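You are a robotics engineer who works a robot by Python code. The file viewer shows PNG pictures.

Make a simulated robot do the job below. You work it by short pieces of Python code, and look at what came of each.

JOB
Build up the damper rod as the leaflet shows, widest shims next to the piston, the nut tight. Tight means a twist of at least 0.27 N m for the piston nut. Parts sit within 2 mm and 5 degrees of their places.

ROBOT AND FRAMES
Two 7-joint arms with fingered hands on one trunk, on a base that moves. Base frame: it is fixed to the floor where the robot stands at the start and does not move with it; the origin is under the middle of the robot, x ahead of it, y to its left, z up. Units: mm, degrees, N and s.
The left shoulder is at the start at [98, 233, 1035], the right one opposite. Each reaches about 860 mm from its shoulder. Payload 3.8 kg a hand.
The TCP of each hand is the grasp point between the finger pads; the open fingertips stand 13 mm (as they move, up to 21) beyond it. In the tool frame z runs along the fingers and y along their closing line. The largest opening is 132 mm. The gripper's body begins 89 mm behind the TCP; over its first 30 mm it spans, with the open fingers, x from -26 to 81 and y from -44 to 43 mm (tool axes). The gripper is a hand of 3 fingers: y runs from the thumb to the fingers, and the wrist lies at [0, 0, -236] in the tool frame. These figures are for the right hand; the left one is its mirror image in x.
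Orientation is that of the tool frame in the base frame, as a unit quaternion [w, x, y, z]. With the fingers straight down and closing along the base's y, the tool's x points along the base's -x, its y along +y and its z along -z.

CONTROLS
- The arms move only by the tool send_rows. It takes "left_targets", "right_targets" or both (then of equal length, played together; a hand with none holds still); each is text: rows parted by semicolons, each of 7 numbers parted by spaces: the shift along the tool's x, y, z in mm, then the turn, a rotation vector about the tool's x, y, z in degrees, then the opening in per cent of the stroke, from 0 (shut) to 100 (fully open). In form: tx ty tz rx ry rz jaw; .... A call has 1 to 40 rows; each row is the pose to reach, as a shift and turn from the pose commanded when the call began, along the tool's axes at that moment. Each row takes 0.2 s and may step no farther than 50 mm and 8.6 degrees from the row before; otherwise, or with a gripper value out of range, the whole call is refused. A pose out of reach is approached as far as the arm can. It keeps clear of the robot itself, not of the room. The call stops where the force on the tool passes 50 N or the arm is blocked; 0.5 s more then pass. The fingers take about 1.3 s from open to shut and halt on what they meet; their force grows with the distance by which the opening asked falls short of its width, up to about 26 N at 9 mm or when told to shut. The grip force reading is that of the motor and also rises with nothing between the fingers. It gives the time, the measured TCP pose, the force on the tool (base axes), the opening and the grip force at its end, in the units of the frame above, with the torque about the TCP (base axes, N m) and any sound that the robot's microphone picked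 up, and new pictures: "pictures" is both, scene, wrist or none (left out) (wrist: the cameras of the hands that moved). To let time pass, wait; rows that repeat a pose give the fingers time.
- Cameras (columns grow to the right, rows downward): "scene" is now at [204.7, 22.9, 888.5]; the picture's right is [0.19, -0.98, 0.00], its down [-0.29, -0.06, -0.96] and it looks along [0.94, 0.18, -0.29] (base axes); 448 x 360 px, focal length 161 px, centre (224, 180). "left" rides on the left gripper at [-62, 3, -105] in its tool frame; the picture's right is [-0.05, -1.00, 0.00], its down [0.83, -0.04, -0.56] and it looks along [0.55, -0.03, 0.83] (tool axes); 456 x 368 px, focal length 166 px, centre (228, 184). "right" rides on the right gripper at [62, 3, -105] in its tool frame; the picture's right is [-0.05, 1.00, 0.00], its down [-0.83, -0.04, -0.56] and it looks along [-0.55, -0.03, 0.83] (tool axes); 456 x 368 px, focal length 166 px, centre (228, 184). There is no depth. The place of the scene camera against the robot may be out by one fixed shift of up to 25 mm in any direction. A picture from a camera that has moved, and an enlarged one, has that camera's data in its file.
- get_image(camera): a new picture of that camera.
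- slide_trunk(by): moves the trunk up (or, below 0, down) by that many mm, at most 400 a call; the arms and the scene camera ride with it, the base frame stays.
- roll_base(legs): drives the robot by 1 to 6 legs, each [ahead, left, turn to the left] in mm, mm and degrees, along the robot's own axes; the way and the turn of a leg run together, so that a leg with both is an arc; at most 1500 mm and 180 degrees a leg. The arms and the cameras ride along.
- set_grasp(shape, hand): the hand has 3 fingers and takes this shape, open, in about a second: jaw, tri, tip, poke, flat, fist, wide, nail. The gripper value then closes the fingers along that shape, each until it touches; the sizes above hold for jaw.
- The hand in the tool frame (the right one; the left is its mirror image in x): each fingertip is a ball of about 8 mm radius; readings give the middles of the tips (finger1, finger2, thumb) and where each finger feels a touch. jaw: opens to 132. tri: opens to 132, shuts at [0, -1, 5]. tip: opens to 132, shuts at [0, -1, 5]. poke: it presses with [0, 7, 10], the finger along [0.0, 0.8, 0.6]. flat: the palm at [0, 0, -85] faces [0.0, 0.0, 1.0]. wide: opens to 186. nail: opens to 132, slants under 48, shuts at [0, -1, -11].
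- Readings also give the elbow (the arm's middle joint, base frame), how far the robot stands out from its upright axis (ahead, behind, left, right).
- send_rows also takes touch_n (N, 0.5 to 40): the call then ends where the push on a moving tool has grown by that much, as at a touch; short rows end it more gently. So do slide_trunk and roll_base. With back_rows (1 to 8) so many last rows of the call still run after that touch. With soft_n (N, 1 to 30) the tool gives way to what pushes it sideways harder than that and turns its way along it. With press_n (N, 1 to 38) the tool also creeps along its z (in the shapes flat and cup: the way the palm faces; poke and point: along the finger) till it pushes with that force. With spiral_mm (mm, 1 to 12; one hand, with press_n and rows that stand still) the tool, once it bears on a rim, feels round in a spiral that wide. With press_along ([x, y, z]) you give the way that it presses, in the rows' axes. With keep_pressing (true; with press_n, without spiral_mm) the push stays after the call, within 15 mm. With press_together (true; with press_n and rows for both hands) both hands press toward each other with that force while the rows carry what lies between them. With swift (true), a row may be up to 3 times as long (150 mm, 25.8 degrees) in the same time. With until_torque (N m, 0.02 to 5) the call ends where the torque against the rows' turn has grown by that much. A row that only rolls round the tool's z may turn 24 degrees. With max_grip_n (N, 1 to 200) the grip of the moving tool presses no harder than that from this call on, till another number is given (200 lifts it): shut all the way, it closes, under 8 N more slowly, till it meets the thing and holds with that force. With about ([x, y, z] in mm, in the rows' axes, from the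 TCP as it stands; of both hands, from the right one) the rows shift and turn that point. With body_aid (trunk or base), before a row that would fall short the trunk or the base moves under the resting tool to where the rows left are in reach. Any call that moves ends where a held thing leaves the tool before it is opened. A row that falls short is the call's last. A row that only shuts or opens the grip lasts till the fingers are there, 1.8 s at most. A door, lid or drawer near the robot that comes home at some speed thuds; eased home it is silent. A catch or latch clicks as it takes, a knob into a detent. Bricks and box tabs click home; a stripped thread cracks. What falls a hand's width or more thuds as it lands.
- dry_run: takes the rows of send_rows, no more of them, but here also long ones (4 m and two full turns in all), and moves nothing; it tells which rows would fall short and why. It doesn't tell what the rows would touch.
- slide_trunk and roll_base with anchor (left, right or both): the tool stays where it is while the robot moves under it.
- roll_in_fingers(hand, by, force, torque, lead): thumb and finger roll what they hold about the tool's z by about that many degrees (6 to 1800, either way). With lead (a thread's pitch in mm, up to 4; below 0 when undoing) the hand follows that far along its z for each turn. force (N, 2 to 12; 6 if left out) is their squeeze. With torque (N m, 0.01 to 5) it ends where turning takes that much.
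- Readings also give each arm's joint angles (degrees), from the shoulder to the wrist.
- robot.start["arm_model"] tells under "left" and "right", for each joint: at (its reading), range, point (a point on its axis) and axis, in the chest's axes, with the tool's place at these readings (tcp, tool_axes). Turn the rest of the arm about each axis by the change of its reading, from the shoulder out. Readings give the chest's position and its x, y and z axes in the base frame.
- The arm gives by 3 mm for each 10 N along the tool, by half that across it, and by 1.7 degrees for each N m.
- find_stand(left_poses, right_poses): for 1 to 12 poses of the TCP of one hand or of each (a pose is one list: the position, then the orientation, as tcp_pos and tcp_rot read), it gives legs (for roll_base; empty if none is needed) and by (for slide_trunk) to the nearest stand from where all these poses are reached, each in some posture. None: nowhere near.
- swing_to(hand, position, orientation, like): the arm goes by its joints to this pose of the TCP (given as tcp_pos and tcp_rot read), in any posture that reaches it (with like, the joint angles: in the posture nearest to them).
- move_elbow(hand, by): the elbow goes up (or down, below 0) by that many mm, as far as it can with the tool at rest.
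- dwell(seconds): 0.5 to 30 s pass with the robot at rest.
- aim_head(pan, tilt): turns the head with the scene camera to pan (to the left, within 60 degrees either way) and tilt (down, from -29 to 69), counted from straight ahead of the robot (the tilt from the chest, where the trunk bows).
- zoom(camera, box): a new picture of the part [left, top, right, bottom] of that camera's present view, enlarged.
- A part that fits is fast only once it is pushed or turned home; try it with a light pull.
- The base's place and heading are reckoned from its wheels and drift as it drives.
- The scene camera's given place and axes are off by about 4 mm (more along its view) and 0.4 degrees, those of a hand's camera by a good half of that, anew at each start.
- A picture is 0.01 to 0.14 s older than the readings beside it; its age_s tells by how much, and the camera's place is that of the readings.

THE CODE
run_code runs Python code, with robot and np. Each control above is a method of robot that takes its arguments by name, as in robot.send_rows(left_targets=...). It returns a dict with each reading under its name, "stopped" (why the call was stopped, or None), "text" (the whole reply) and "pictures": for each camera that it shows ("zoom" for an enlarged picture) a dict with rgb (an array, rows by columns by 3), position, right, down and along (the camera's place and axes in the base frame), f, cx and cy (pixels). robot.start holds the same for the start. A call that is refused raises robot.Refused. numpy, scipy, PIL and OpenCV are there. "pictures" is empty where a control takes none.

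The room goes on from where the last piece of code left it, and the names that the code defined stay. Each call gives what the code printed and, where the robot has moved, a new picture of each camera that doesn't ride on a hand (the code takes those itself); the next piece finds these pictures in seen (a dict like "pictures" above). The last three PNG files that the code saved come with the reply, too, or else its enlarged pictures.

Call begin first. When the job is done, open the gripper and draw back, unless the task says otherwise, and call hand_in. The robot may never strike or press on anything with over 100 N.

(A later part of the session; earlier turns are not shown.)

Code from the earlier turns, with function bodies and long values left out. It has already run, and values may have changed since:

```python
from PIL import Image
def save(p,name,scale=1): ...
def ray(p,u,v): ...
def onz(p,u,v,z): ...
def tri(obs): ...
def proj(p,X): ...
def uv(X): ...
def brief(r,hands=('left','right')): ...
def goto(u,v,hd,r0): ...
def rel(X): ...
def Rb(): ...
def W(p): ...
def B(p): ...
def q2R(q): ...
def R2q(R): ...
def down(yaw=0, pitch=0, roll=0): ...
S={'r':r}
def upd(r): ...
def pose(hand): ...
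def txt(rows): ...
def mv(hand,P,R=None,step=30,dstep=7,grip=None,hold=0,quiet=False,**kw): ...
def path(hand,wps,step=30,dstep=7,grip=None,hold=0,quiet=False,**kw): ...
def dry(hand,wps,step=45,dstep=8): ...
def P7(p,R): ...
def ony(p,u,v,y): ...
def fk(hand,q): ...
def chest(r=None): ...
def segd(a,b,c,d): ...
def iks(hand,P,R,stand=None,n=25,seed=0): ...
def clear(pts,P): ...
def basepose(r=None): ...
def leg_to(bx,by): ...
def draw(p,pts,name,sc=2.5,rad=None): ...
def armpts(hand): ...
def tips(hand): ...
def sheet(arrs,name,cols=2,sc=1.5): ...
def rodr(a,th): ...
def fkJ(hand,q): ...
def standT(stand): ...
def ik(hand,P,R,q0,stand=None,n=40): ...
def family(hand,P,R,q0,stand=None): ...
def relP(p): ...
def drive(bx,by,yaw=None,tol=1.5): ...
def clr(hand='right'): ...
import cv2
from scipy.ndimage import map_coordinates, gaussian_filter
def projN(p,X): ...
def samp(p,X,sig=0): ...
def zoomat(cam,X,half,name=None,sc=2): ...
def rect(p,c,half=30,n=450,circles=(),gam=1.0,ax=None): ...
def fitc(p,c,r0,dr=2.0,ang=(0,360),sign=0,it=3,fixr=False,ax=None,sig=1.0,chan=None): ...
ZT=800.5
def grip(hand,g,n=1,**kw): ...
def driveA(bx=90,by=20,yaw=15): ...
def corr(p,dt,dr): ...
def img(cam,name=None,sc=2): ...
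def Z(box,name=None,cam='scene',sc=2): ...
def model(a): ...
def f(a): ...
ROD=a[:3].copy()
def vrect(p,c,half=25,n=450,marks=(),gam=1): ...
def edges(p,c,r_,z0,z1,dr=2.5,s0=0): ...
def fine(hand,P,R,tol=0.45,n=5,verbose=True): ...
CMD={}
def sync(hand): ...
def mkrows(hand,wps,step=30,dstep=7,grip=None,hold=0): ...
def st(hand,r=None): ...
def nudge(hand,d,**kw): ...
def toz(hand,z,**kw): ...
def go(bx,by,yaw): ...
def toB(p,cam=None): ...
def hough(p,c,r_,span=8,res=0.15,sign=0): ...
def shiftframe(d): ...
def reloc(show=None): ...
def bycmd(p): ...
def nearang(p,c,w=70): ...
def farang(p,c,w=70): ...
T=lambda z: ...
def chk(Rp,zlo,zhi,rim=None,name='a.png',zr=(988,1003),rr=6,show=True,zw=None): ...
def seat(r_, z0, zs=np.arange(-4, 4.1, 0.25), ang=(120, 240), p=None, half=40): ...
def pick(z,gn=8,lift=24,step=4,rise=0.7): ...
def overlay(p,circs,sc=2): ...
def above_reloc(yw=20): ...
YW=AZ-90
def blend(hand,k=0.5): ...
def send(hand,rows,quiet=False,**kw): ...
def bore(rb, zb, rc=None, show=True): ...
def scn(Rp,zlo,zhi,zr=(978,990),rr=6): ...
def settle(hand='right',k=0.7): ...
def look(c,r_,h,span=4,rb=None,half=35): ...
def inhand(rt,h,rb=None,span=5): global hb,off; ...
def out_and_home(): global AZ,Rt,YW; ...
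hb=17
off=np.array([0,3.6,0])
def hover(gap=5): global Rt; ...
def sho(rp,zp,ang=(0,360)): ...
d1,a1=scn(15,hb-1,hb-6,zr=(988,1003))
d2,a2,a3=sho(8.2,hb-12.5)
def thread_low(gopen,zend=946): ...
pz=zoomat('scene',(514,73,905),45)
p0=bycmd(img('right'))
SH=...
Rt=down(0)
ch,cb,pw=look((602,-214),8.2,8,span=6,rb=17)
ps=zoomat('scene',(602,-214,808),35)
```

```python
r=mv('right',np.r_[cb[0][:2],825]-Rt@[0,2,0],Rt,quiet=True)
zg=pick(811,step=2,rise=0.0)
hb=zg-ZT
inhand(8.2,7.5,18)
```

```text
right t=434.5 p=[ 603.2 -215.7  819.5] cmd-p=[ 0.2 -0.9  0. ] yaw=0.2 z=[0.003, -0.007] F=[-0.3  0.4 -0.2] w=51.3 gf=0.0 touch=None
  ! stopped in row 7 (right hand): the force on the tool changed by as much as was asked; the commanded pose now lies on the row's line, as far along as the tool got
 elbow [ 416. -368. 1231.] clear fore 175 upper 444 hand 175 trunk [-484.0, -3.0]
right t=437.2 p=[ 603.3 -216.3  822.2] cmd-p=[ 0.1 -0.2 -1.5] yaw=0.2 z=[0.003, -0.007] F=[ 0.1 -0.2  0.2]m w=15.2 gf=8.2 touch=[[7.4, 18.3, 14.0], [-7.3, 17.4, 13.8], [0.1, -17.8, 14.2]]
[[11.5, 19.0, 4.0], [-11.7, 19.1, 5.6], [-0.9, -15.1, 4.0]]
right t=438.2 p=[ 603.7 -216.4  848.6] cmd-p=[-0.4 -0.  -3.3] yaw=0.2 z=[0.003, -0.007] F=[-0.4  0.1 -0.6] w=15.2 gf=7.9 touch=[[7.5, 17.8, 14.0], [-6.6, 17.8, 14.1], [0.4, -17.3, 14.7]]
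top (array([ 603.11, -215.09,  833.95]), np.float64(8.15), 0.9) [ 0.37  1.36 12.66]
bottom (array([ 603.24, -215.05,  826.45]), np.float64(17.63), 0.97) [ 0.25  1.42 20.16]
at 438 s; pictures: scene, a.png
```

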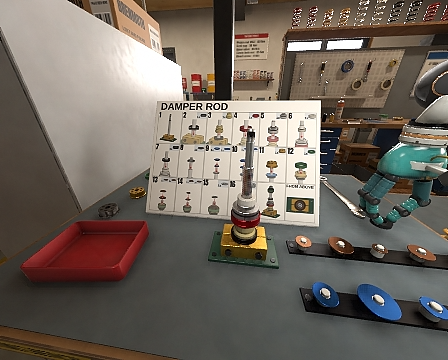

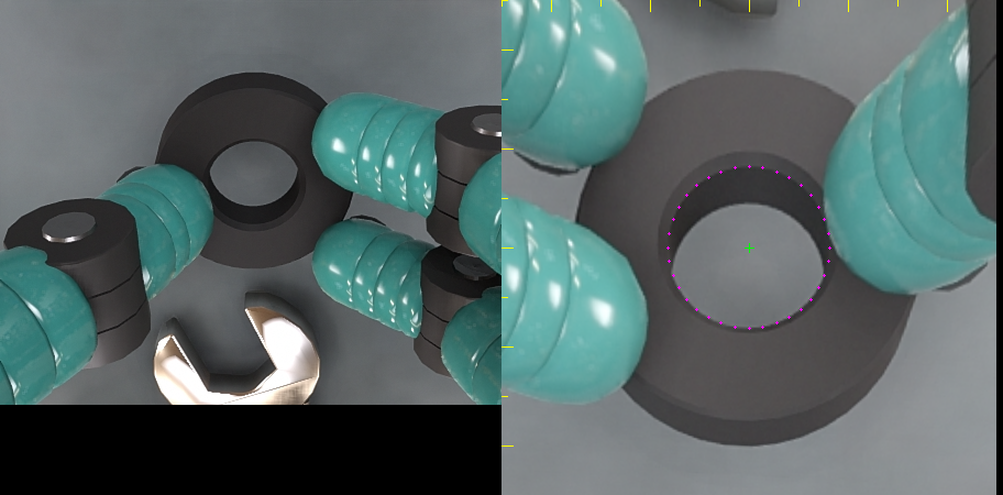

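```python
settle(k=1.0)
r=toz('right',823,step=4,touch_n=3,hold=2)
r=grip('right',38,3)
settle(k=0.8)
r=toz('right',816,step=2,hold=3)
settle(k=0.8); st('right')
```

```text
right t=441.0 p=[ 602.5 -216.8  822. ] cmd-p=[1.3 0.4 0. ] yaw=0.2 z=[0.002, -0.004] F=[-0.4 -0.5  4.3]m w=15.5 gf=7.8 touch=[[6.9, 16.9, 14.4], [-6.7, 16.2, 13.8], [0.5, -17.5, 15.0]]
  ! stopped in row 9 (right hand): the force on the tool changed by as much as was asked; the commanded pose now lies on the row's line, as far along as the tool got
right t=443.3 p=[ 604.6 -215.6  838.8] cmd-p=[ -0.8  -0.8 -16.8] yaw=0.4 z=[0.009, -0.004] F=[-0.2 -0.1  0.2]m w=49.7 gf=0.1 touch=None
right t=446.7 p=[ 605.6 -215.9  816.1] cmd-p=[-1.   0.2 -0.1] yaw=0.4 z=[0.009, -0.004] F=[-0.3  0.2 -0.3]m w=49.7 gf=0.0 touch=None
right t=447.2 p=[ 605.6 -215.8  816.1] cmd-p=[-0.1  0.  -0. ] yaw=0.4 z=[0.009, -0.004] F=[0.2 0.2 0.1]m w=49.7 gf=0.0 touch=None
at 447 s; pictures: scene
```

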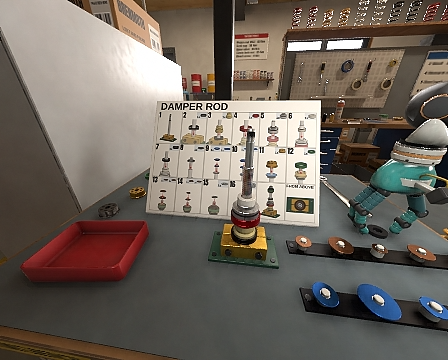

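```python
ch,cb,pw=look((603.4,-215),8.2,7.5,span=4,rb=18)
r=mv('right',np.r_[cb[0][:2],814.8]-Rt@[0,2,0],Rt,hold=3)
r=grip('right',0,3,max_grip_n=8); print(r['right_fingertips']); zg=pose('right')[0][2]
settle(k=0.8)
r=nudge('right',(0,0,24),step=8,hold=2)
hb=zg-ZT
inhand(8.2,7.5,18)
```

```text
top (array([ 603.15, -215.25,  808.  ]), np.float64(8.22), 0.97)
bottom (array([ 603.24, -215.24,  800.5 ]), np.float64(17.88), 1.0)
right t=448.1 p=[ 603.  -216.4  816.1] cmd-p=[ 0.3 -0.8 -1.3] yaw=-0.2 z=[0.009, 0.006] F=[ 0.2  0.2 -0.1]m w=49.7 gf=0.0 touch=None
right t=449.9 p=[ 603.1 -216.5  816.5] cmd-p=[ 0.  -0.4 -1.2] yaw=-0.2 z=[0.009, 0.006] F=[ 0.1 -0.4  0.2]m w=27.2 gf=7.7 touch=[[8.9, 18.0, 7.3], [-8.9, 18.8, 6.7], [0.2, -16.3, 6.5]]
[[12.0, 22.9, 5.3], [-12.2, 22.7, 4.6], [0.4, -22.2, 4.2]]
right t=451.5 p=[ 601.4 -217.   840.5] cmd-p=[ 1.8  0.3 -0.1] yaw=-0.2 z=[0.011, 0.005] F=[-0.1  0.3  0.7]m w=27.2 gf=7.5 touch=[[9.3, 17.7, 7.4], [-8.7, 18.6, 6.7], [-0.1, -15.7, 6.8]]
top (array([ 603.31, -214.2 ,  831.92]), np.float64(8.29), 0.97) [-0.83  2.52  8.51]
bottom (array([ 603.41, -214.17,  824.42]), np.float64(18.05), 1.0) [-0.87  2.52 16.02]
at 452 s; pictures: scene, a.png
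```

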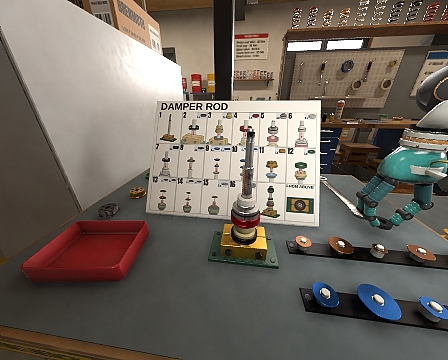

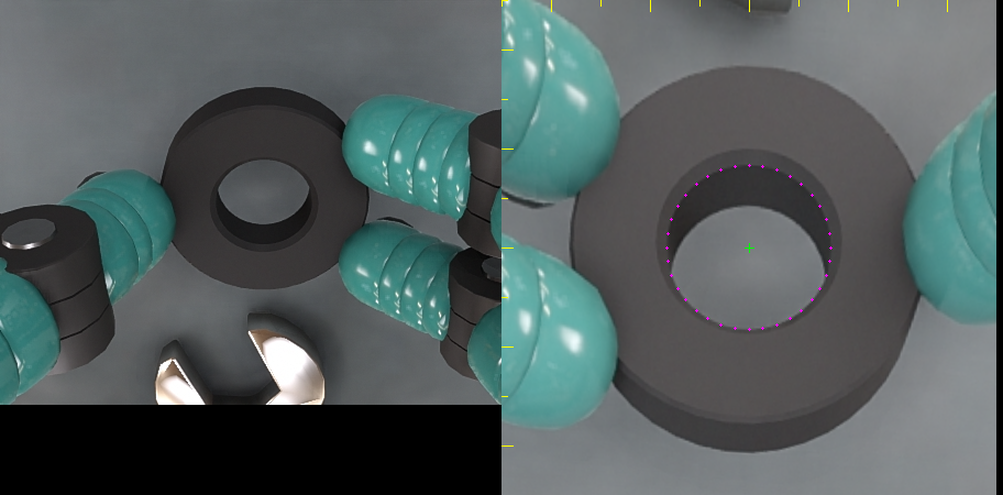

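```python
r=toz('right',950,quiet=True)
r=mv('right',(540,-100,1085),down(-30),quiet=True)
hover()
d1,a1=scn(18,hb-1,hb-6,zr=(988,1003)); d2,a2,a3=sho(8.25,hb-7.5)
sheet([a1,a2,a3],'a.png',3,1)
```

```text
right t=458.6 p=[ 509.6   74.2 1048.2] cmd-p=[ 2.1  0.3 -0.2] yaw=-90.8 z=[-0.004, -0.001] F=[-0.3  0.3 -0.3]m w=27.4 gf=8.4 touch=[[9.7, 18.3, 7.0], [-8.8, 16.5, 6.9], [0.0, -16.9, 8.1]]
scene: rod -0.57 5.88 part 1.28 18.18 -> dy 1.85
shoulder (array([517.32,  76.87, 973.  ]), 7.8, 0.61) part (array([ 513.25,   73.73, 1039.58]), np.float64(8.24), 0.82) [-0.56  2.4   8.5 ] move along y 4.08
at 459 s; pictures: scene, a.png
```

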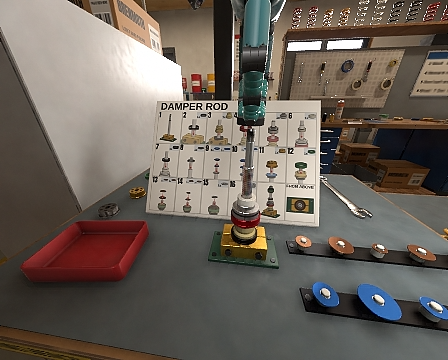

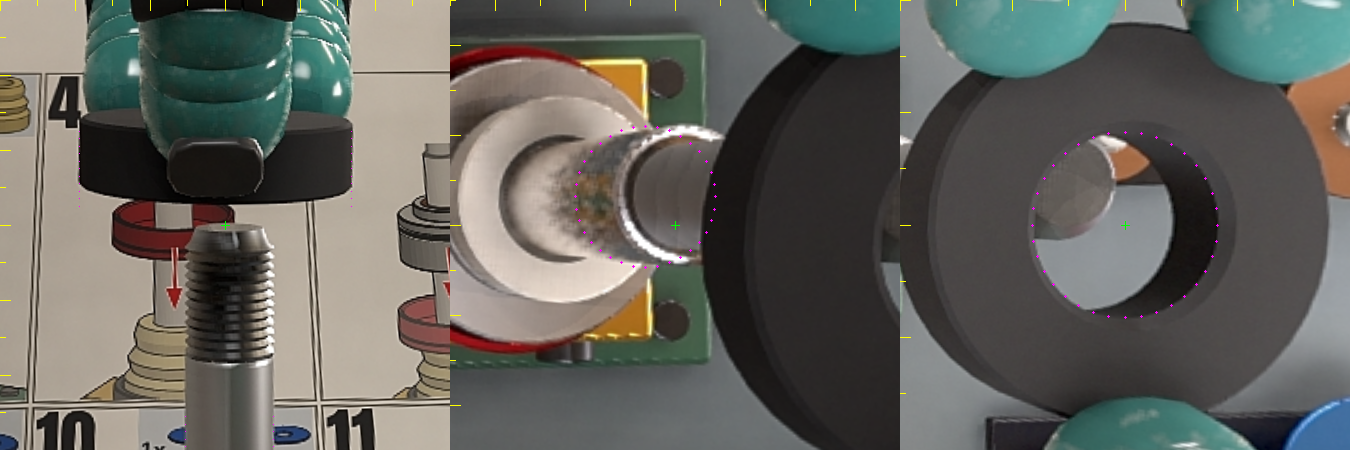

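```python
r=nudge('right',d1+d2*0.88,hold=2)
d1,a1=scn(18,hb-1,hb-6,zr=(988,1003)); d2,a2,a3=sho(8.25,hb-7.5)
sheet([a1,a2,a3],'a.png',3,1)
if np.linalg.norm(d1+d2)<1.2:
    r=nudge('right',(d1+d2)*0.8,hold=1,quiet=True)
    print(thread_low(32,945))
    pz=zoomat('scene',(514,73,915),45)
    Image.fromarray(overlay(pz,[(17.5,930),(18,922)],1.5)).save('b.png')
```

```text
right t=459.3 p=[ 514.    72.3 1048.6] cmd-p=[ 0.4  0.1 -0.5] yaw=-90.9 z=[-0.004, 0.001] F=[-0.2 -0.1 -0.7]m w=27.4 gf=8.2 touch=[[8.7, 18.0, 7.1], [-9.1, 16.6, 7.4], [-0.3, -15.6, 8.0]]
scene: rod -0.42 5.88 part -0.4 17.8 -> dy 0.02
shoulder (array([516.04,  75.43, 973.  ]), 7.8, 0.58) part (array([ 516.63,   71.86, 1039.78]), np.float64(8.27), 0.79) [-0.5   2.38  8.5 ] move along y -0.53
right t=462.8 p=[514.4  73.6 994.2] cmd-p=[-1.2 -1.5 -1.2] yaw=-90.9 z=[-0.004, 0.001] F=[-0.7 -0.7 -0.3] w=27.3 gf=8.0 touch=[[8.8, 17.0, 6.6], [-8.7, 17.1, 6.9], [0.5, -15.5, 7.7]]
right t=464.9 p=[513.3  73.  978.3] cmd-p=[ 0.4 -0.2  0.7] yaw=-90.9 z=[-0.004, 0.001] F=[ 0.2 -0.6  0.7]m w=27.3 gf=8.2 touch=[[8.7, 16.9, 6.9], [-9.0, 18.0, 6.7], [0.4, -16.3, 7.9]]
right t=467.3 p=[513.9  72.5 946.2] cmd-p=[-0.3  0.3 -1.2] yaw=-90.9 z=[-0.004, 0.001] F=[-0.2 -0.5  4.2]m w=28.4 gf=4.8 touch=[[7.9, 17.1, 6.3], [-9.1, 15.6, 5.9], [-0.6, -16.1, 8.7]]
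right t=469.8 p=[513.9  72.3 948.1] cmd-p=[-0.4  0.5 -3.1] yaw=-90.9 z=[-0.004, 0.001] F=[ 0.3 -0.3  0.7]m w=42.6 gf=0.1 touch=None
True
at 472 s; pictures: scene, a.png, b.png
```

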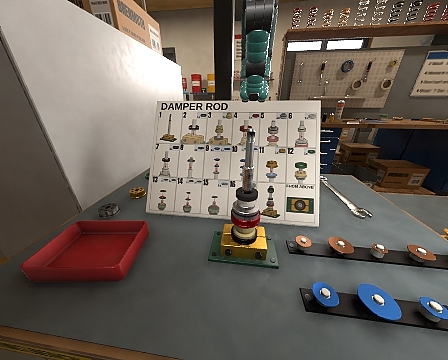

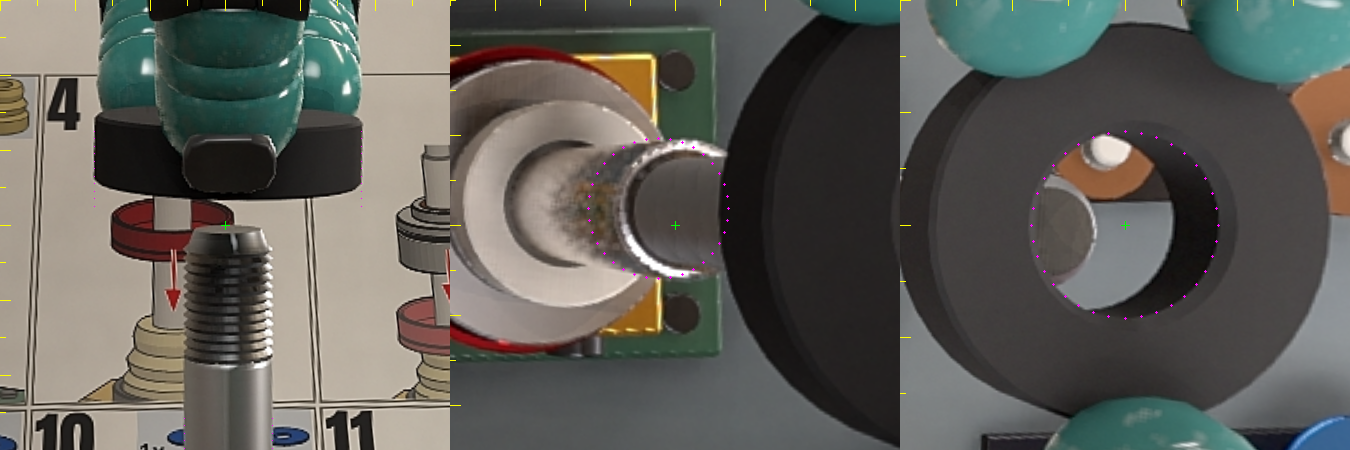

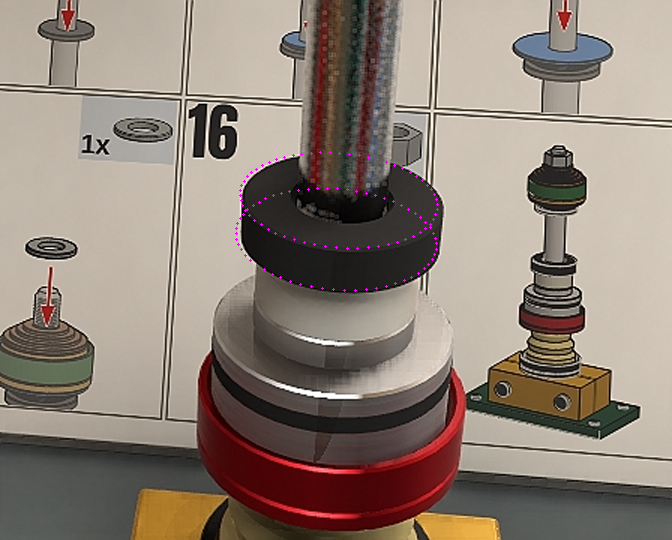

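```python
r=mv('right',(520,-100,1075),down(-30),quiet=True)
Rt=down(0); c0=SH['grey']
obs=[]; ims=[]
for dy in (40,-40):
    r=mv('right',(c0[0]+10,c0[1]+dy,880),Rt,grip=100,hold=2,quiet=True); settle()
    pw=bycmd(zoomat('right',(c0[0],c0[1],815),30))
    c=fitc(pw,hough(pw,(c0[0],c0[1],816),17,7),17,1.2); print(c); obs.append((pw,*proj(pw,c[0]))); ims.append(pw['rgb'])
print(tri(obs))
ps=zoomat('scene',(SH['b2'][0],SH['b2'][1]-33,812),50)
sheet(ims+[ps['rgb']],'a.png',3,1)
```

```text
(array([ 541.38, -305.63,  816.  ]), np.float64(18.09), 0.76)
(array([ 541.22, -302.09,  816.  ]), np.float64(17.86), 0.86)
(array([ 539.14, -303.76,  822.81]), array([0.01, 0.01]))
at 480 s; pictures: scene, a.png
```

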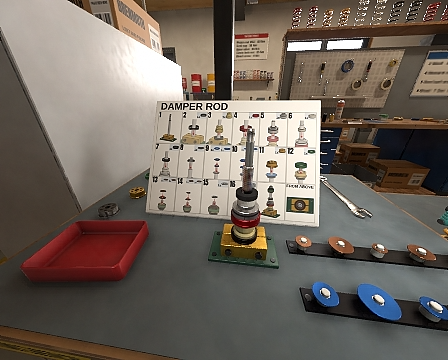

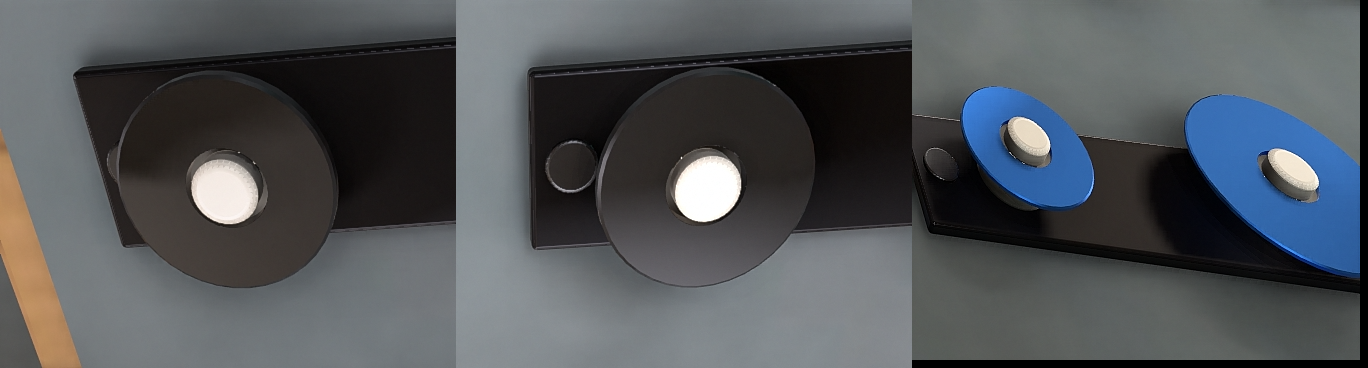

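```python
o2=[(o[0],*proj(o[0],fitc(o[0],onz(o[0],u,v,824),4.5,1.0,sign=-1)[0])) for o,(u,v) in zip(obs,[(224,193),(707-456,192)])]
print('grey peg',tri(o2))
c0=SH['b3']; obs=[];o2=[]; ims=[]
for dx,dy in ((40,-60),(40,60),(-10,0)):
    r=mv('right',(c0[0]+dx,c0[1]+dy,870),Rt,grip=100,hold=2,quiet=True); settle()
    pw=bycmd(zoomat('right',(c0[0],c0[1],818),30))
    c=fitc(pw,hough(pw,(c0[0],c0[1],819),19.3,7),19.3,1.2,ang=farang(pw,(c0[0],c0[1],819),90)); 
    c2=fitc(pw,hough(pw,c[0]+[0,0,3],4.8,2.5),4.8,0.8,ang=farang(pw,(c0[0],c0[1],819),100),sign=-1); print(c,c2)
    obs.append((pw,*proj(pw,c[0]))); o2.append((pw,*proj(pw,c2[0]))); ims.append(rect(pw,c[0],25,circles=[c[:2]]))
print(tri(obs),tri(o2))
sheet(ims,'a.png',3,1)
```

```text
grey peg (array([ 539.2 , -303.83,  825.69]), array([0.08, 0.08]))
(array([ 442.36, -239.42,  819.  ]), np.float64(18.86), 1.0) (array([ 442.51, -239.5 ,  822.  ]), np.float64(5.2), 1.0)
(array([ 441.99, -239.92,  819.  ]), np.float64(19.06), 1.0) (array([ 442.08, -240.01,  822.  ]), np.float64(5.18), 1.0)
(array([ 443.49, -239.92,  819.  ]), np.float64(19.01), 1.0) (array([ 443.73, -239.92,  822.  ]), np.float64(5.18), 1.0)
(array([ 442.28, -239.75,  820.3 ]), array([0.17, 0.55, 0.58])) (array([ 442.41, -239.8 ,  823.36]), array([0.22, 0.59, 0.62]))
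at 486 s; pictures: scene, a.png
```

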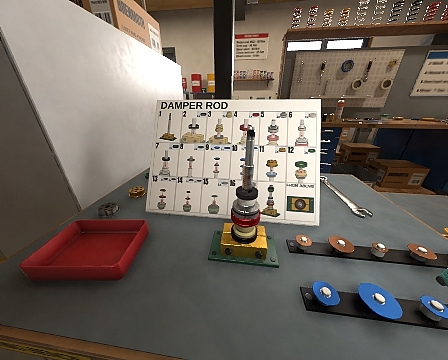

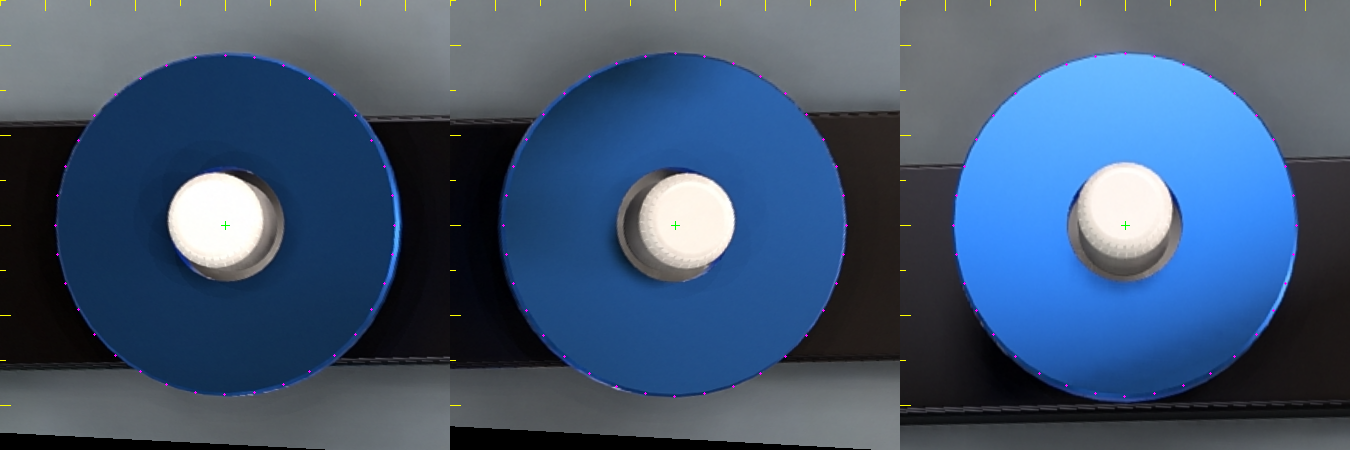

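```python
ZP=818.3
def shim_pick(name,r_,t,yaw=-45,gn=6):
    global off,hb,Rt
    c0=SH[name]; Rt=down(yaw); g=(2*r_+14)/1.32
    P=CMD['right'][0]
    if P[2]>1000: mv('right',(min(max(c0[0],440),520),min(c0[1],-70),1065),down(-60),quiet=True)
    mv('right',(c0[0],c0[1],885),Rt,grip=g,hold=2,quiet=True); settle()
    mv('right',(c0[0],c0[1],850),Rt,hold=2,quiet=True); settle(k=0.5)
    zt=ZP+t; pw=bycmd(zoomat('right',(c0[0],c0[1],zt),30))
    c=fitc(pw,hough(pw,(c0[0],c0[1],zt),r_,7),r_,1.2,ang=farang(pw,(c0[0],c0[1],zt),100)); print('found',c)
    a1=rect(pw,c[0],28,circles=[c[:2]],gam=0.8)
    if abs(c[1]-r_)>0.9 or c[2]<0.6: sheet([a1],'a.png',1,1); print('CHECK'); return False
    oy=0.5*(r_+8-np.sqrt((r_+8)**2-144))
    r=mv('right',np.r_[c[0][:2],835]-Rt@[0,oy,0],Rt,hold=2,quiet=True)
    r=toz('right',ZP+t/2+4.5,step=4,touch_n=3,hold=3)
    if r['stopped']: return False
    r=grip('right',0,3,max_grip_n=gn); print(r['right_fingertips'])
    tz=[q[2] for q in r['right_touch'] if hasattr(q,'__len__') and len(q)==3] if isinstance(r.get('right_touch'),list) else []
    r=nudge('right',(0,0,14),step=2,hold=2,touch_n=4)
    if r['stopped']: return False
    hb=(np.mean(tz) if len(tz)==3 else 4.5)+t/2
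    P,Rr=CMD['right']; p2=bycmd(zoomat('right',P-[0,0,4],30))
    ch=fitc(p2,hough(p2,P+Rr@[0,oy,hb-t],6.4,4),6.4,0.5,ang=nearang(p2,P,110)); co=fitc(p2,ch[0],r_,0.8,ang=farang(p2,P,50),fixr=True)
    off=Rr.T@(ch[0]-P); print('bore',ch,'rim',co,'tool',off,'hb',round(hb,1)); off[2]=0
    sheet([a1,p2['rgb'],rect(p2,ch[0],28,circles=[ch[:2],co[:2]],gam=0.8)],'a.png',3,0.9)
    return True
SH['grey'][:2]=(539.2,-303.8)
print(shim_pick('grey',17.4,3)); print(type(S['r'].get('right_touch')))
```

```text
found (array([ 539.19, -305.11,  821.3 ]), np.float64(16.99), 0.91)
right t=492.2 p=[ 537.7 -305.2  824.6] cmd-p=[ 0.3 -0.8 -0.3] yaw=-45.2 z=[0.003, -0.001] F=[0.2 0.1 0.4]m w=48.8 gf=0.1 touch=None
right t=493.8 p=[ 537.4 -305.9  824.6] cmd-p=[ 0.5  0.2 -0.2] yaw=-45.2 z=[0.001, -0.002] F=[-0.1  0.1  0. ]m w=27.9 gf=5.7 touch=[[8.3, 18.2, 4.6], [-8.0, 15.7, 4.3], [0.9, -15.4, 4.6]]
[[11.6, 23.5, 5.1], [-12.7, 22.1, 4.7], [0.2, -21.8, 4.0]]
right t=496.2 p=[ 537.6 -304.4  838.6] cmd-p=[ 0.1 -1.3 -0.1] yaw=-45.2 z=[0.003, -0.001] F=[ 0.   0.2 -0.2]m w=28.4 gf=6.3 touch=[[8.0, 17.1, 4.9], [-7.6, 16.6, 4.7], [0.4, -14.8, 4.0]]
bore (array([ 539.53, -303.21,  835.54]), np.float64(6.26), 0.82) rim (array([ 539.14, -303.11,  835.54]), 17.4, 0.97) tool [0.13 2.75 3.  ] hb 6.0
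True
<class 'list'>
at 496 s; pictures: scene, a.png
```

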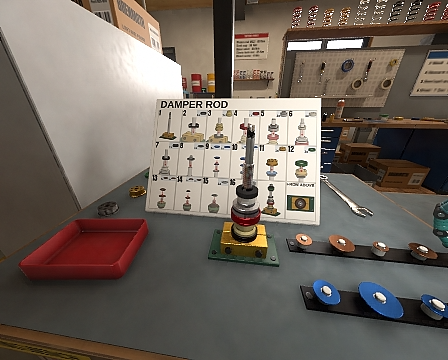

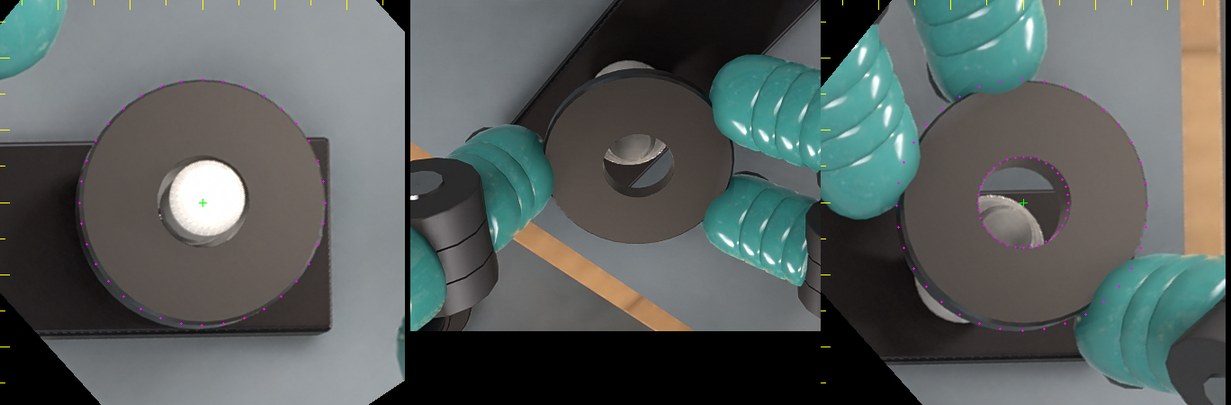

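```python
def thin_scene(r_,t):
    P,Rr=CMD['right']; zc=P[2]-hb+t/2
    pz=zoomat('scene',np.r_[ROD[:2],1015],38)
    e0=edges(pz,ROD,6,990,1003); el=e0[2]
    ss=np.arange(-r_-7,r_+7,0.05); zs=np.arange(zc-5,zc+5,0.1)
    X=np.r_[ROD[:2],0]+ss[None,:,None]*el+zs[:,None,None]*np.array([0,0,1.])
    v=np.sqrt(samp(pz,X,0.7)+4); g=np.linalg.norm(np.gradient(gaussian_filter(v,(0,2.5,0)),axis=1),axis=2); g=gaussian_filter(g,(max(t,1.2)*3,1))
    best=(0,0,0,0)
    for rr_ in np.arange(r_-0.4,r_+0.41,0.1):
        k_=int(round(2*rr_/0.05)); sc=np.sqrt(g[:,:-k_]*g[:,k_:]); i,j=np.unravel_index(sc.argmax(),sc.shape)
        if sc[i,j]>best[0]: best=(sc[i,j],ss[j]+rr_,zs[i],rr_)
    dy=best[1]-e0[0]
    a1=vrect(pz,np.r_[ROD[:2],1022],27,marks=[(e0[0]+sg*e0[1],990,1003) for sg in(1,-1)]+[(best[1]+sg*best[3],best[2]-3,best[2]+3.1) for sg in (1,-1)])[0]
    return dy,best[2]-zc,el,a1
def shim_meas(r_,t,show=True):
    dy,dz,el,a1=thin_scene(r_,t)
    P,Rr=CMD['right']; pw=bycmd(zoomat('right',P-[0,0,hb],22))
    c1=fitc(pw,hough(pw,P+Rr@[off[0],off[1],hb-t],6.35,1.0),6.35,0.5,ang=nearang(pw,P,110),fixr=True)
    pc=onz(pw,*proj(pw,c1[0]),ROD[2]); h0=hough(pw,np.r_[c1[0][:2],ROD[2]],4.47,3.5)
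    c2=fitc(pw,h0,4.47,0.4,fixr=True,ang=farang(pw,P,100))
    d=c2[0]-c1[0]; dx=d@Rr[:,1]; dyw=-d@el
    print(f'scene dy {dy:.2f} dz {dz:.1f} | wrist: part off {-dx:.2f} (fore) dy {dyw:.2f} fit {c1[2]} {c2[2]} gap {P[2]-hb-ROD[2]:.1f}')
    a2=rect(pw,c1[0],13,circles=[c1[:2],(onz(pw,*proj(pw,c2[0]),c1[0][2]),4.47*0.97)],gam=0.7)
    if show: sheet([a1,a2],'a.png',2,1)
    return dx*Rr[:,1],-dy*el,-dyw*el,(a1,a2)
def shim_hover(gap=2.5):
    global Rt
    r=toz('right',930,quiet=True)
    P=CMD['right'][0]; r=mv('right',(min(P[0],500),min(P[1],-60),1060),down(-70),quiet=True)
    Rt=down(YW)
    r=mv('right',T(1060)+BIAS,Rt,hold=2,quiet=True); settle()
    r=mv('right',T(1027+hb+gap)+BIAS,Rt,step=10,hold=2)
BIAS=np.array([1.5,-1.3,0])
shim_hover()
dx_,dy_,dyw_,_=shim_meas(17,3)
```

```text
right t=505.4 p=[ 512.1   71.9 1034.7] cmd-p=[0.9 0.3 0.8] yaw=-90.7 z=[0.001, -0.006] F=[-0.   0.3  0. ]m w=27.8 gf=5.9 touch=[[8.2, 16.9, 5.5], [-7.7, 15.9, 4.8], [-0.2, -14.8, 4.3]]
scene dy 0.82 dz 3.0 | wrist: part off -0.55 (fore) dy 0.36 fit 0.73 0.85 gap 2.2
at 505 s; pictures: scene, a.png
```

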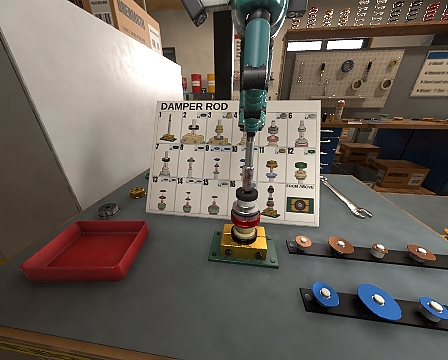

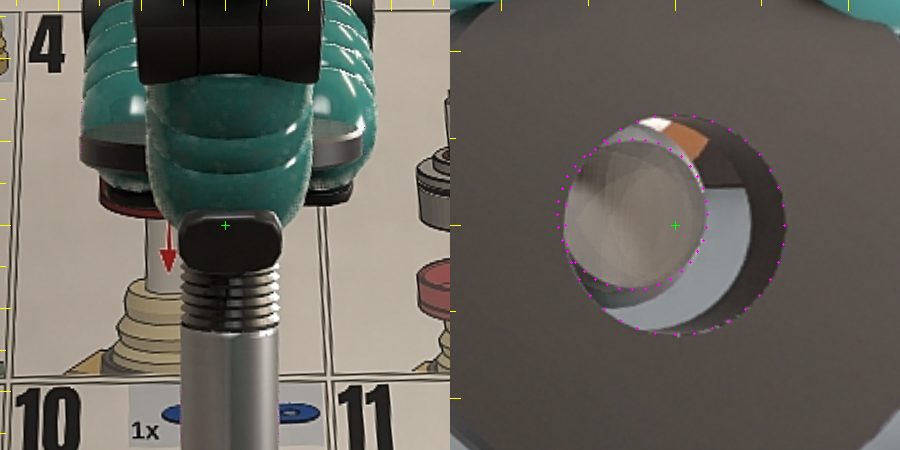

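```python
r=nudge('right',dx_+dy_,hold=2,quiet=True)
dx_,dy_,dyw_,ims=shim_meas(17,3)
if np.linalg.norm(dx_+0.5*(dy_+dyw_))<0.8:
    r=toz('right',1022,step=1.5,touch_n=2.5,hold=2)
    if not r['stopped']:
        r=toz('right',973+hb+3,step=4,touch_n=3,hold=2)
```

```text
scene dy -0.25 dz 2.3 | wrist: part off 0.16 (fore) dy -0.52 fit 0.73 0.85 gap 2.0
right t=509.1 p=[ 512.6   70.8 1021.8] cmd-p=[0.5 0.7 0.2] yaw=-90.8 z=[0.001, -0.006] F=[-0.   0.3 -0.4]m w=28.1 gf=6.3 touch=[[7.8, 16.6, 5.1], [-7.5, 15.9, 3.9], [1.7, -15.1, 3.6]]
right t=511.7 p=[512.3  70.8 980.9] cmd-p=[0.6 0.4 1.1] yaw=-90.7 z=[0.001, -0.006] F=[ 0.4  0.1 -0. ]m w=28.9 gf=6.0 touch=[[8.1, 17.7, 5.3], [-9.2, 16.3, 3.7], [0.4, -14.6, 4.2]]
at 512 s; pictures: scene, a.png
```

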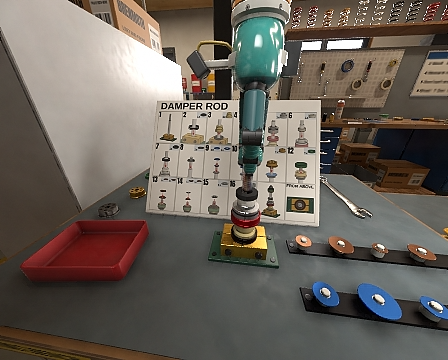

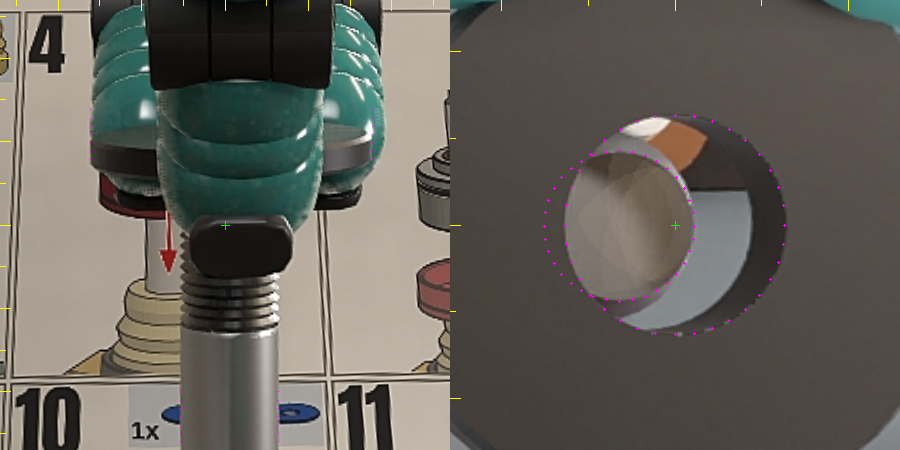

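```python
def release(g,zv,circs,name='b.png'):
    r=grip('right',g,3,quiet=True); r=toz('right',1060,step=12,quiet=True)
    pz=zoomat('scene',np.r_[ROD[:2],zv],30); a_=overlay(pz,circs,1.3); Image.fromarray(a_).save(name); return pz
pz=release(32,980,[(17,976)])
print(shim_pick('b1',13,1.5))
```

```text
found (array([ 441.38, -173.71,  819.8 ]), np.float64(13.1), 1.0)
right t=525.1 p=[ 439.5 -174.8  823.5] cmd-p=[0.2 0.1 0. ] yaw=-45.1 z=[-0.002, -0.001] F=[ 0.1  0.  -0.1]m w=40.5 gf=0.0 touch=None
right t=526.9 p=[ 439.2 -175.   823.5] cmd-p=[0.4 0.2 0. ] yaw=-45.1 z=[-0.003, -0.002] F=[-0.3 -0.   0.2]m w=18.2 gf=5.6 touch=[[7.6, 12.1, 5.4], [-8.1, 12.6, 4.5], [-0.9, -11.1, 4.0]]
[[12.1, 17.9, 4.2], [-12.1, 17.7, 4.8], [0.2, -17.7, 3.8]]
right t=528.9 p=[ 438.7 -174.7  837.7] cmd-p=[ 0.7 -0.1 -0.2] yaw=-45.1 z=[-0.002, -0.001] F=[ 0.  -0.5  0. ]m w=17.8 gf=5.6 touch=[[8.3, 12.1, 4.8], [-7.9, 13.1, 4.5], [-1.1, -9.6, 4.0]]
bore (array([ 442.53, -173.84,  833.7 ]), np.float64(6.21), 0.99) rim (array([ 442.25, -174.06,  833.7 ]), 13, 0.97) tool [-1.69  3.07  3.88] hb 5.4
True
at 529 s; pictures: scene, b.png, a.png
```

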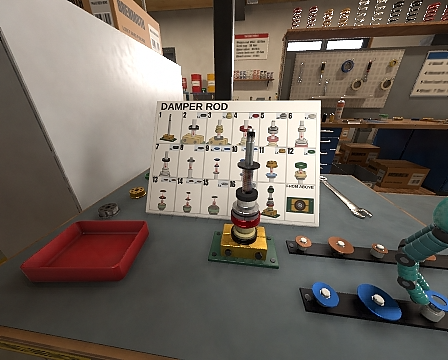

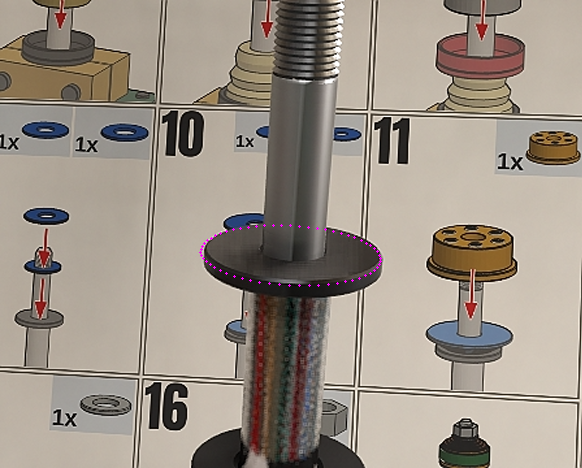

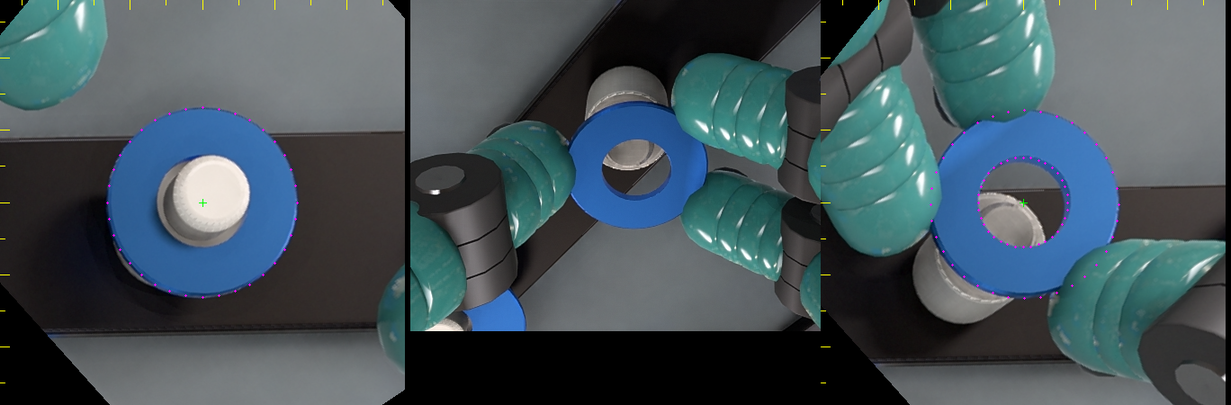

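```python
BIAS=np.array([2.0,-2.0,0])
def shim_align(r_,t,n=4):
    allim=[]
    for i in range(n):
        dx_,dy_,dyw_,ims=shim_meas(r_,t,show=False); allim=list(ims)
        dy=0.6*dy_+0.4*dyw_ if np.linalg.norm(dy_-dyw_)<1.3 else None
        if dy is None: print('cameras disagree'); sheet(allim,'a.png',2,1); return False
        d=dx_+dy
        if np.linalg.norm(d)<0.45: sheet(allim,'a.png',2,1); return True
        if np.linalg.norm(d)>4: break
        nudge('right',d*(1 if i==0 else 0.8),hold=2,quiet=True)
    sheet(allim,'a.png',2,1); return np.linalg.norm(d)<0.8
def shim_down(zend):
    r=toz('right',1027+hb-10,step=1.5,touch_n=2.5,hold=2)
    if r['stopped']: return False
    if zend<1027+hb-10: r=toz('right',zend,step=4,touch_n=3,hold=2)
    return not r['stopped']
shim_hover()
ok=shim_align(13,1.5); print(ok)
if ok: ok=shim_down(991.5); print(ok)
if ok: pz=release(25,980,[(13,977)])
```

```text
right t=536.8 p=[ 513.9   72.7 1035.9] cmd-p=[-0.7  0.6 -1. ] yaw=-90.4 z=[0.006, 0.001] F=[ 0.1  0.  -0. ]m w=18.7 gf=5.6 touch=[[8.2, 10.9, 4.5], [-9.2, 12.0, 6.0], [-1.0, -11.4, 3.6]]
scene dy 4.32 dz -0.9 | wrist: part off -2.06 (fore) dy 2.66 fit 0.93 0.51 gap 2.9
cameras disagree
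False
at 537 s; pictures: scene, a.png
```

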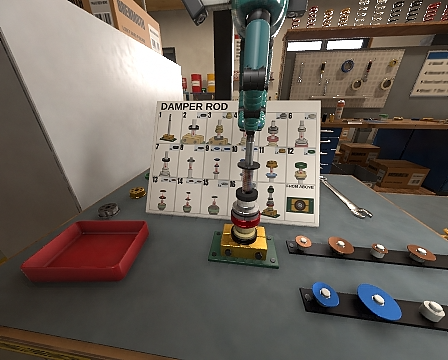

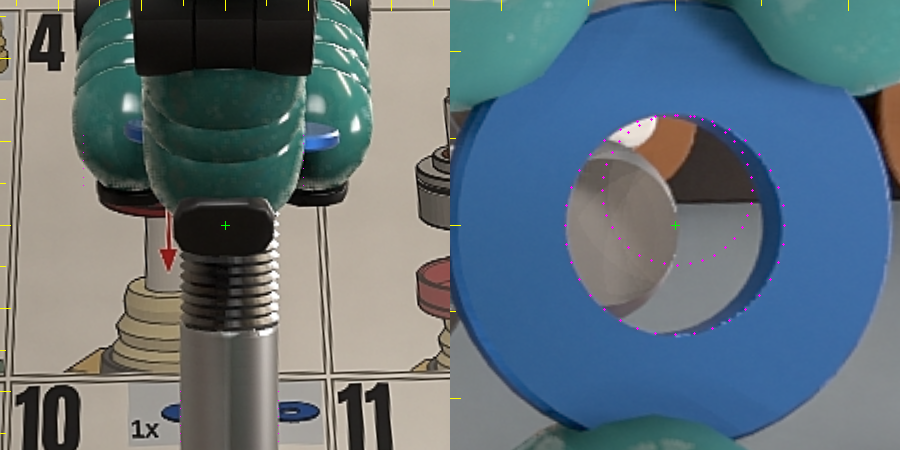

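```python
def thin_scene(r_,t,col):
    P,Rr=CMD['right']; zc=P[2]-hb+t/2
    pz=zoomat('scene',np.r_[ROD[:2],1015],38)
    e0=edges(pz,ROD,6,ZR[0],ZR[1]); el=e0[2]
    ss=np.arange(-r_-6,r_+6,0.05); zs=np.arange(zc-3,zc+6,0.1)
    X=np.r_[ROD[:2],0]+ss[None,:,None]*el+zs[:,None,None]*np.array([0,0,1.])
    v=samp(pz,X,0.6); R_,G_,B_=v[...,0],v[...,1],v[...,2]
    if col=='blue': m=(B_-G_>0.22*B_)&(B_-R_>20)
    elif col=='copper': m=(R_-G_>0.2*R_)&(R_-B_>15)&(G_>0.33*R_)
    else: m=(R_>0.9*G_)&(v.sum(2)>120)
    from scipy.ndimage import binary_opening
    m=binary_opening(m,np.ones((5,5)))
    if not m.any(): return 9,0,el,vrect(pz,np.r_[ROD[:2],1022],27)[0]
    J=np.where(m.any(0))[0]; j0,j1=J[0],J[-1]
    zz=0.5*(zs[m[:,j0:j0+8].any(1)].mean()+zs[m[:,j1-8:j1+1].any(1)].mean())
    sc,rr_=(ss[j0]+ss[j1])/2,(ss[j1]-ss[j0])/2
    a1=vrect(pz,np.r_[ROD[:2],1022],27,marks=[(e0[0]+sg*e0[1],*ZR) for sg in(1,-1)]+[(sc+sg*rr_,zz-3,zz+3.1) for sg in (1,-1)])[0]
    print(f' scene r {rr_:.2f} rod {e0[0]} {e0[1]}',end=' ')
    return (sc-e0[0] if abs(rr_-r_)<0.7 else None),zz-zc,el,a1
ZR=(992,1004)
def topface(pw,c1,t):
    # the rod's top face seen through the bore
    res=0.08; half=13; n=int(2*half/res); g=(np.arange(n)+0.5)*res-half
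    c0=np.r_[c1[:2],ROD[2]]
    X=c0+g[:,None,None]*np.array([1.,0,0])+g[None,:,None]*np.array([0,1.,0]); o=pw['position']
    ins=np.ones((n,n),bool)
    for zz in (c1[2],c1[2]-t):
        Y=o+(X-o)*(zz-o[2])/(ROD[2]-o[2]); ins&=np.linalg.norm(Y[...,:2]-c1[:2],axis=2)<5.85
    v=gaussian_filter(np.sqrt(samp(pw,X,0.7)+4),(1.5,1.5,0)); gx,gy=np.gradient(v,axis=(0,1)); sc=np.zeros((n,n))
    gm=np.linalg.norm(gx,axis=2)+np.linalg.norm(gy,axis=2)
    for th in np.radians(np.arange(0,360,4)):
        e=np.linalg.norm(gx*np.cos(th)+gy*np.sin(th),axis=2)-np.linalg.norm(-gx*np.sin(th)+gy*np.cos(th),axis=2); e=np.clip(e,-0.1,0.15)*ins
        sc+=np.roll(e,(-int(round(4.47*np.cos(th)/res)),-int(round(4.47*np.sin(th)/res))),(0,1))
    # the face itself is even in tone
    k_=(np.hypot(*np.meshgrid(np.arange(-48,49),np.arange(-48,49)))<48).astype('f4')
    sc-=cv2.filter2D((np.minimum(gm,0.3)*ins).astype('f4'),-1,k_)*0.012
    sc[(np.abs(g)[:,None]>4)|(np.abs(g)[None,:]>4)]=-9
    i,j=np.unravel_index(sc.argmax(),sc.shape); return X[i,j],round(float(sc[i,j]),1)
def shim_meas(r_,t,col,show=True):
    global hb
    dy,dz,el,a1=thin_scene(r_,t,col)
    P,Rr=CMD['right']; pw=bycmd(zoomat('right',P-[0,0,hb],22))
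    zt=P[2]-hb+t+(dz if dy is not None else 0)
    c1=fitc(pw,hough(pw,P+Rr@[off[0],off[1],hb-t],6.3,1.0),6.3,0.5,ang=nearang(pw,P,110),fixr=True)
    pw2=dict(pw); pw2['position']=pw['position']+[0,0,zt-c1[0][2]]; cc=np.r_[c1[0][:2],zt]
    c2,q=topface(pw2,cc,t)
    d=c2-cc; dx=d@Rr[:,1]; dyw=-d@el
    print(f'scene dy {dy} dz {dz:.1f} | wrist: fore {-dx:.2f} dy {dyw:.2f} fit {c1[2]} {q} gap {zt-t-ROD[2]:.1f}')
    a2=rect(pw2,cc,13,circles=[(cc,6.3),(onz(pw2,*proj(pw2,c2),cc[2]),4.47*0.97)],gam=0.7)
    if show: sheet([a1,a2],'a.png',2,1)
    return dx*Rr[:,1],(None if dy is None else -dy*el),-dyw*el,(a1,a2),zt-t-ROD[2]
def shim_align(r_,t,col,n=4):
    for i in range(n):
        dx_,dy_,dyw_,ims,gap=shim_meas(r_,t,col,show=False); sheet(list(ims),'a.png',2,1)
        if dy_ is None or np.linalg.norm(dy_-dyw_)>1.3: print('cameras disagree'); return False
        d=dx_+0.7*dy_+0.3*dyw_
        if np.linalg.norm(d)<0.45: return True
        if np.linalg.norm(d)>4: return False
        if i==n-1: return np.linalg.norm(d)<0.8
        nudge('right',d*(1 if i==0 else 0.8)+[0,0,min(0,2.2-gap)],hold=2,quiet=True)
r=nudge('right',(0,0,-2.5),hold=2,quiet=True)
ok=shim_align(13,1.5,'blue'); print(ok)
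```

```text
scene r 12.63 rod -0.6 5.9 scene dy -0.17499999999974103 dz 2.6 | wrist: fore 0.17 dy -0.32 fit 0.93 0.9 gap 2.5
True
at 538 s; pictures: scene, a.png
```

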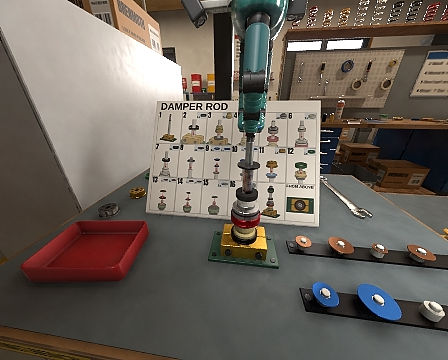

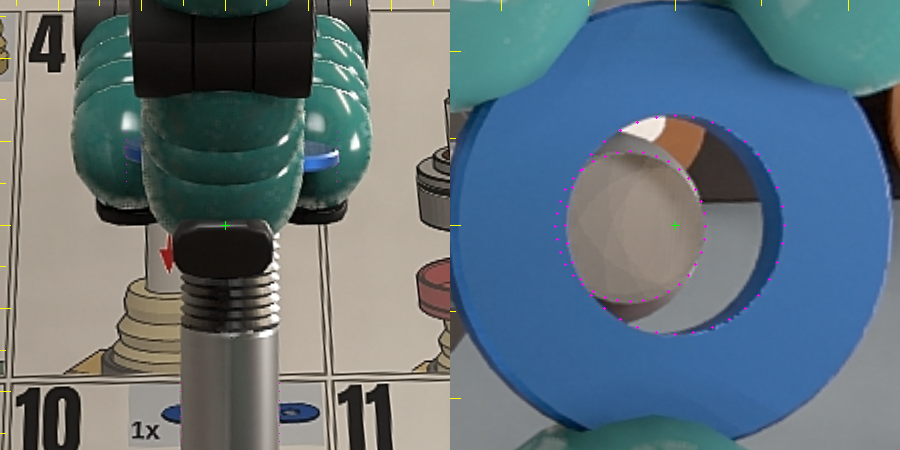

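```python
ok=shim_down(989.5); print(ok)
if ok:
    pz=release(25,980,[(13,977)])
    print(shim_pick('b2',16,1.5))
```

```text
right t=540.1 p=[ 513.4   72.9 1020.5] cmd-p=[0.2 0.  1.9] yaw=-90.4 z=[0.006, 0.001] F=[ 0.7 -0.3 -0.1]m w=18.7 gf=5.8 touch=[[7.8, 11.8, 2.6], [-8.8, 13.8, 5.1], [-0.9, -11.6, 4.2]]
right t=542.5 p=[513.   73.7 989.9] cmd-p=[ 0.5 -0.8 -0.4] yaw=-90.4 z=[0.006, 0.001] F=[ 0.5 -0.4 -0.2]m w=18.7 gf=5.8 touch=[[8.1, 12.4, 4.1], [-9.0, 13.0, 4.9], [-1.3, -11.6, 3.9]]
True
found (array([438.93, -41.47, 819.8 ]), np.float64(16.03), 1.0)
right t=555.4 p=[438.8 -43.3 823.8] cmd-p=[-1.2  0.2 -0.2] yaw=-45.2 z=[0.003, 0.002] F=[-0.1  0.3 -0. ]m w=45.4 gf=0.0 touch=None
right t=557.1 p=[438.7 -43.4 823.7] cmd-p=[-0.6  0.2 -0.1] yaw=-45.3 z=[0.003, 0.002] F=[-0.2 -0.1 -0. ]m w=25.8 gf=4.5 touch=[[7.1, 15.6, 3.8], [-8.1, 15.1, 4.1], [0.2, -13.7, 4.6]]
[[11.9, 22.0, 5.3], [-12.0, 19.2, 4.6], [-0.2, -19.9, 3.4]]
right t=559.1 p=[438.3 -43.7 837.1] cmd-p=[0.1 0.4 0.6] yaw=-45.3 z=[0.003, 0.002] F=[0.2 0.2 0. ]m w=25.3 gf=6.6 touch=[[7.3, 16.5, 4.2], [-8.1, 13.7, 3.2], [0.9, -13.8, 4.0]]
bore (array([439.72, -41.78, 834.03]), np.float64(6.29), 1.0) rim (array([439.82, -41.66, 834.03]), 16, 0.94) tool [0.2  2.17 3.42] hb 4.9
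True
at 559 s; pictures: scene, b.png, a.png
```

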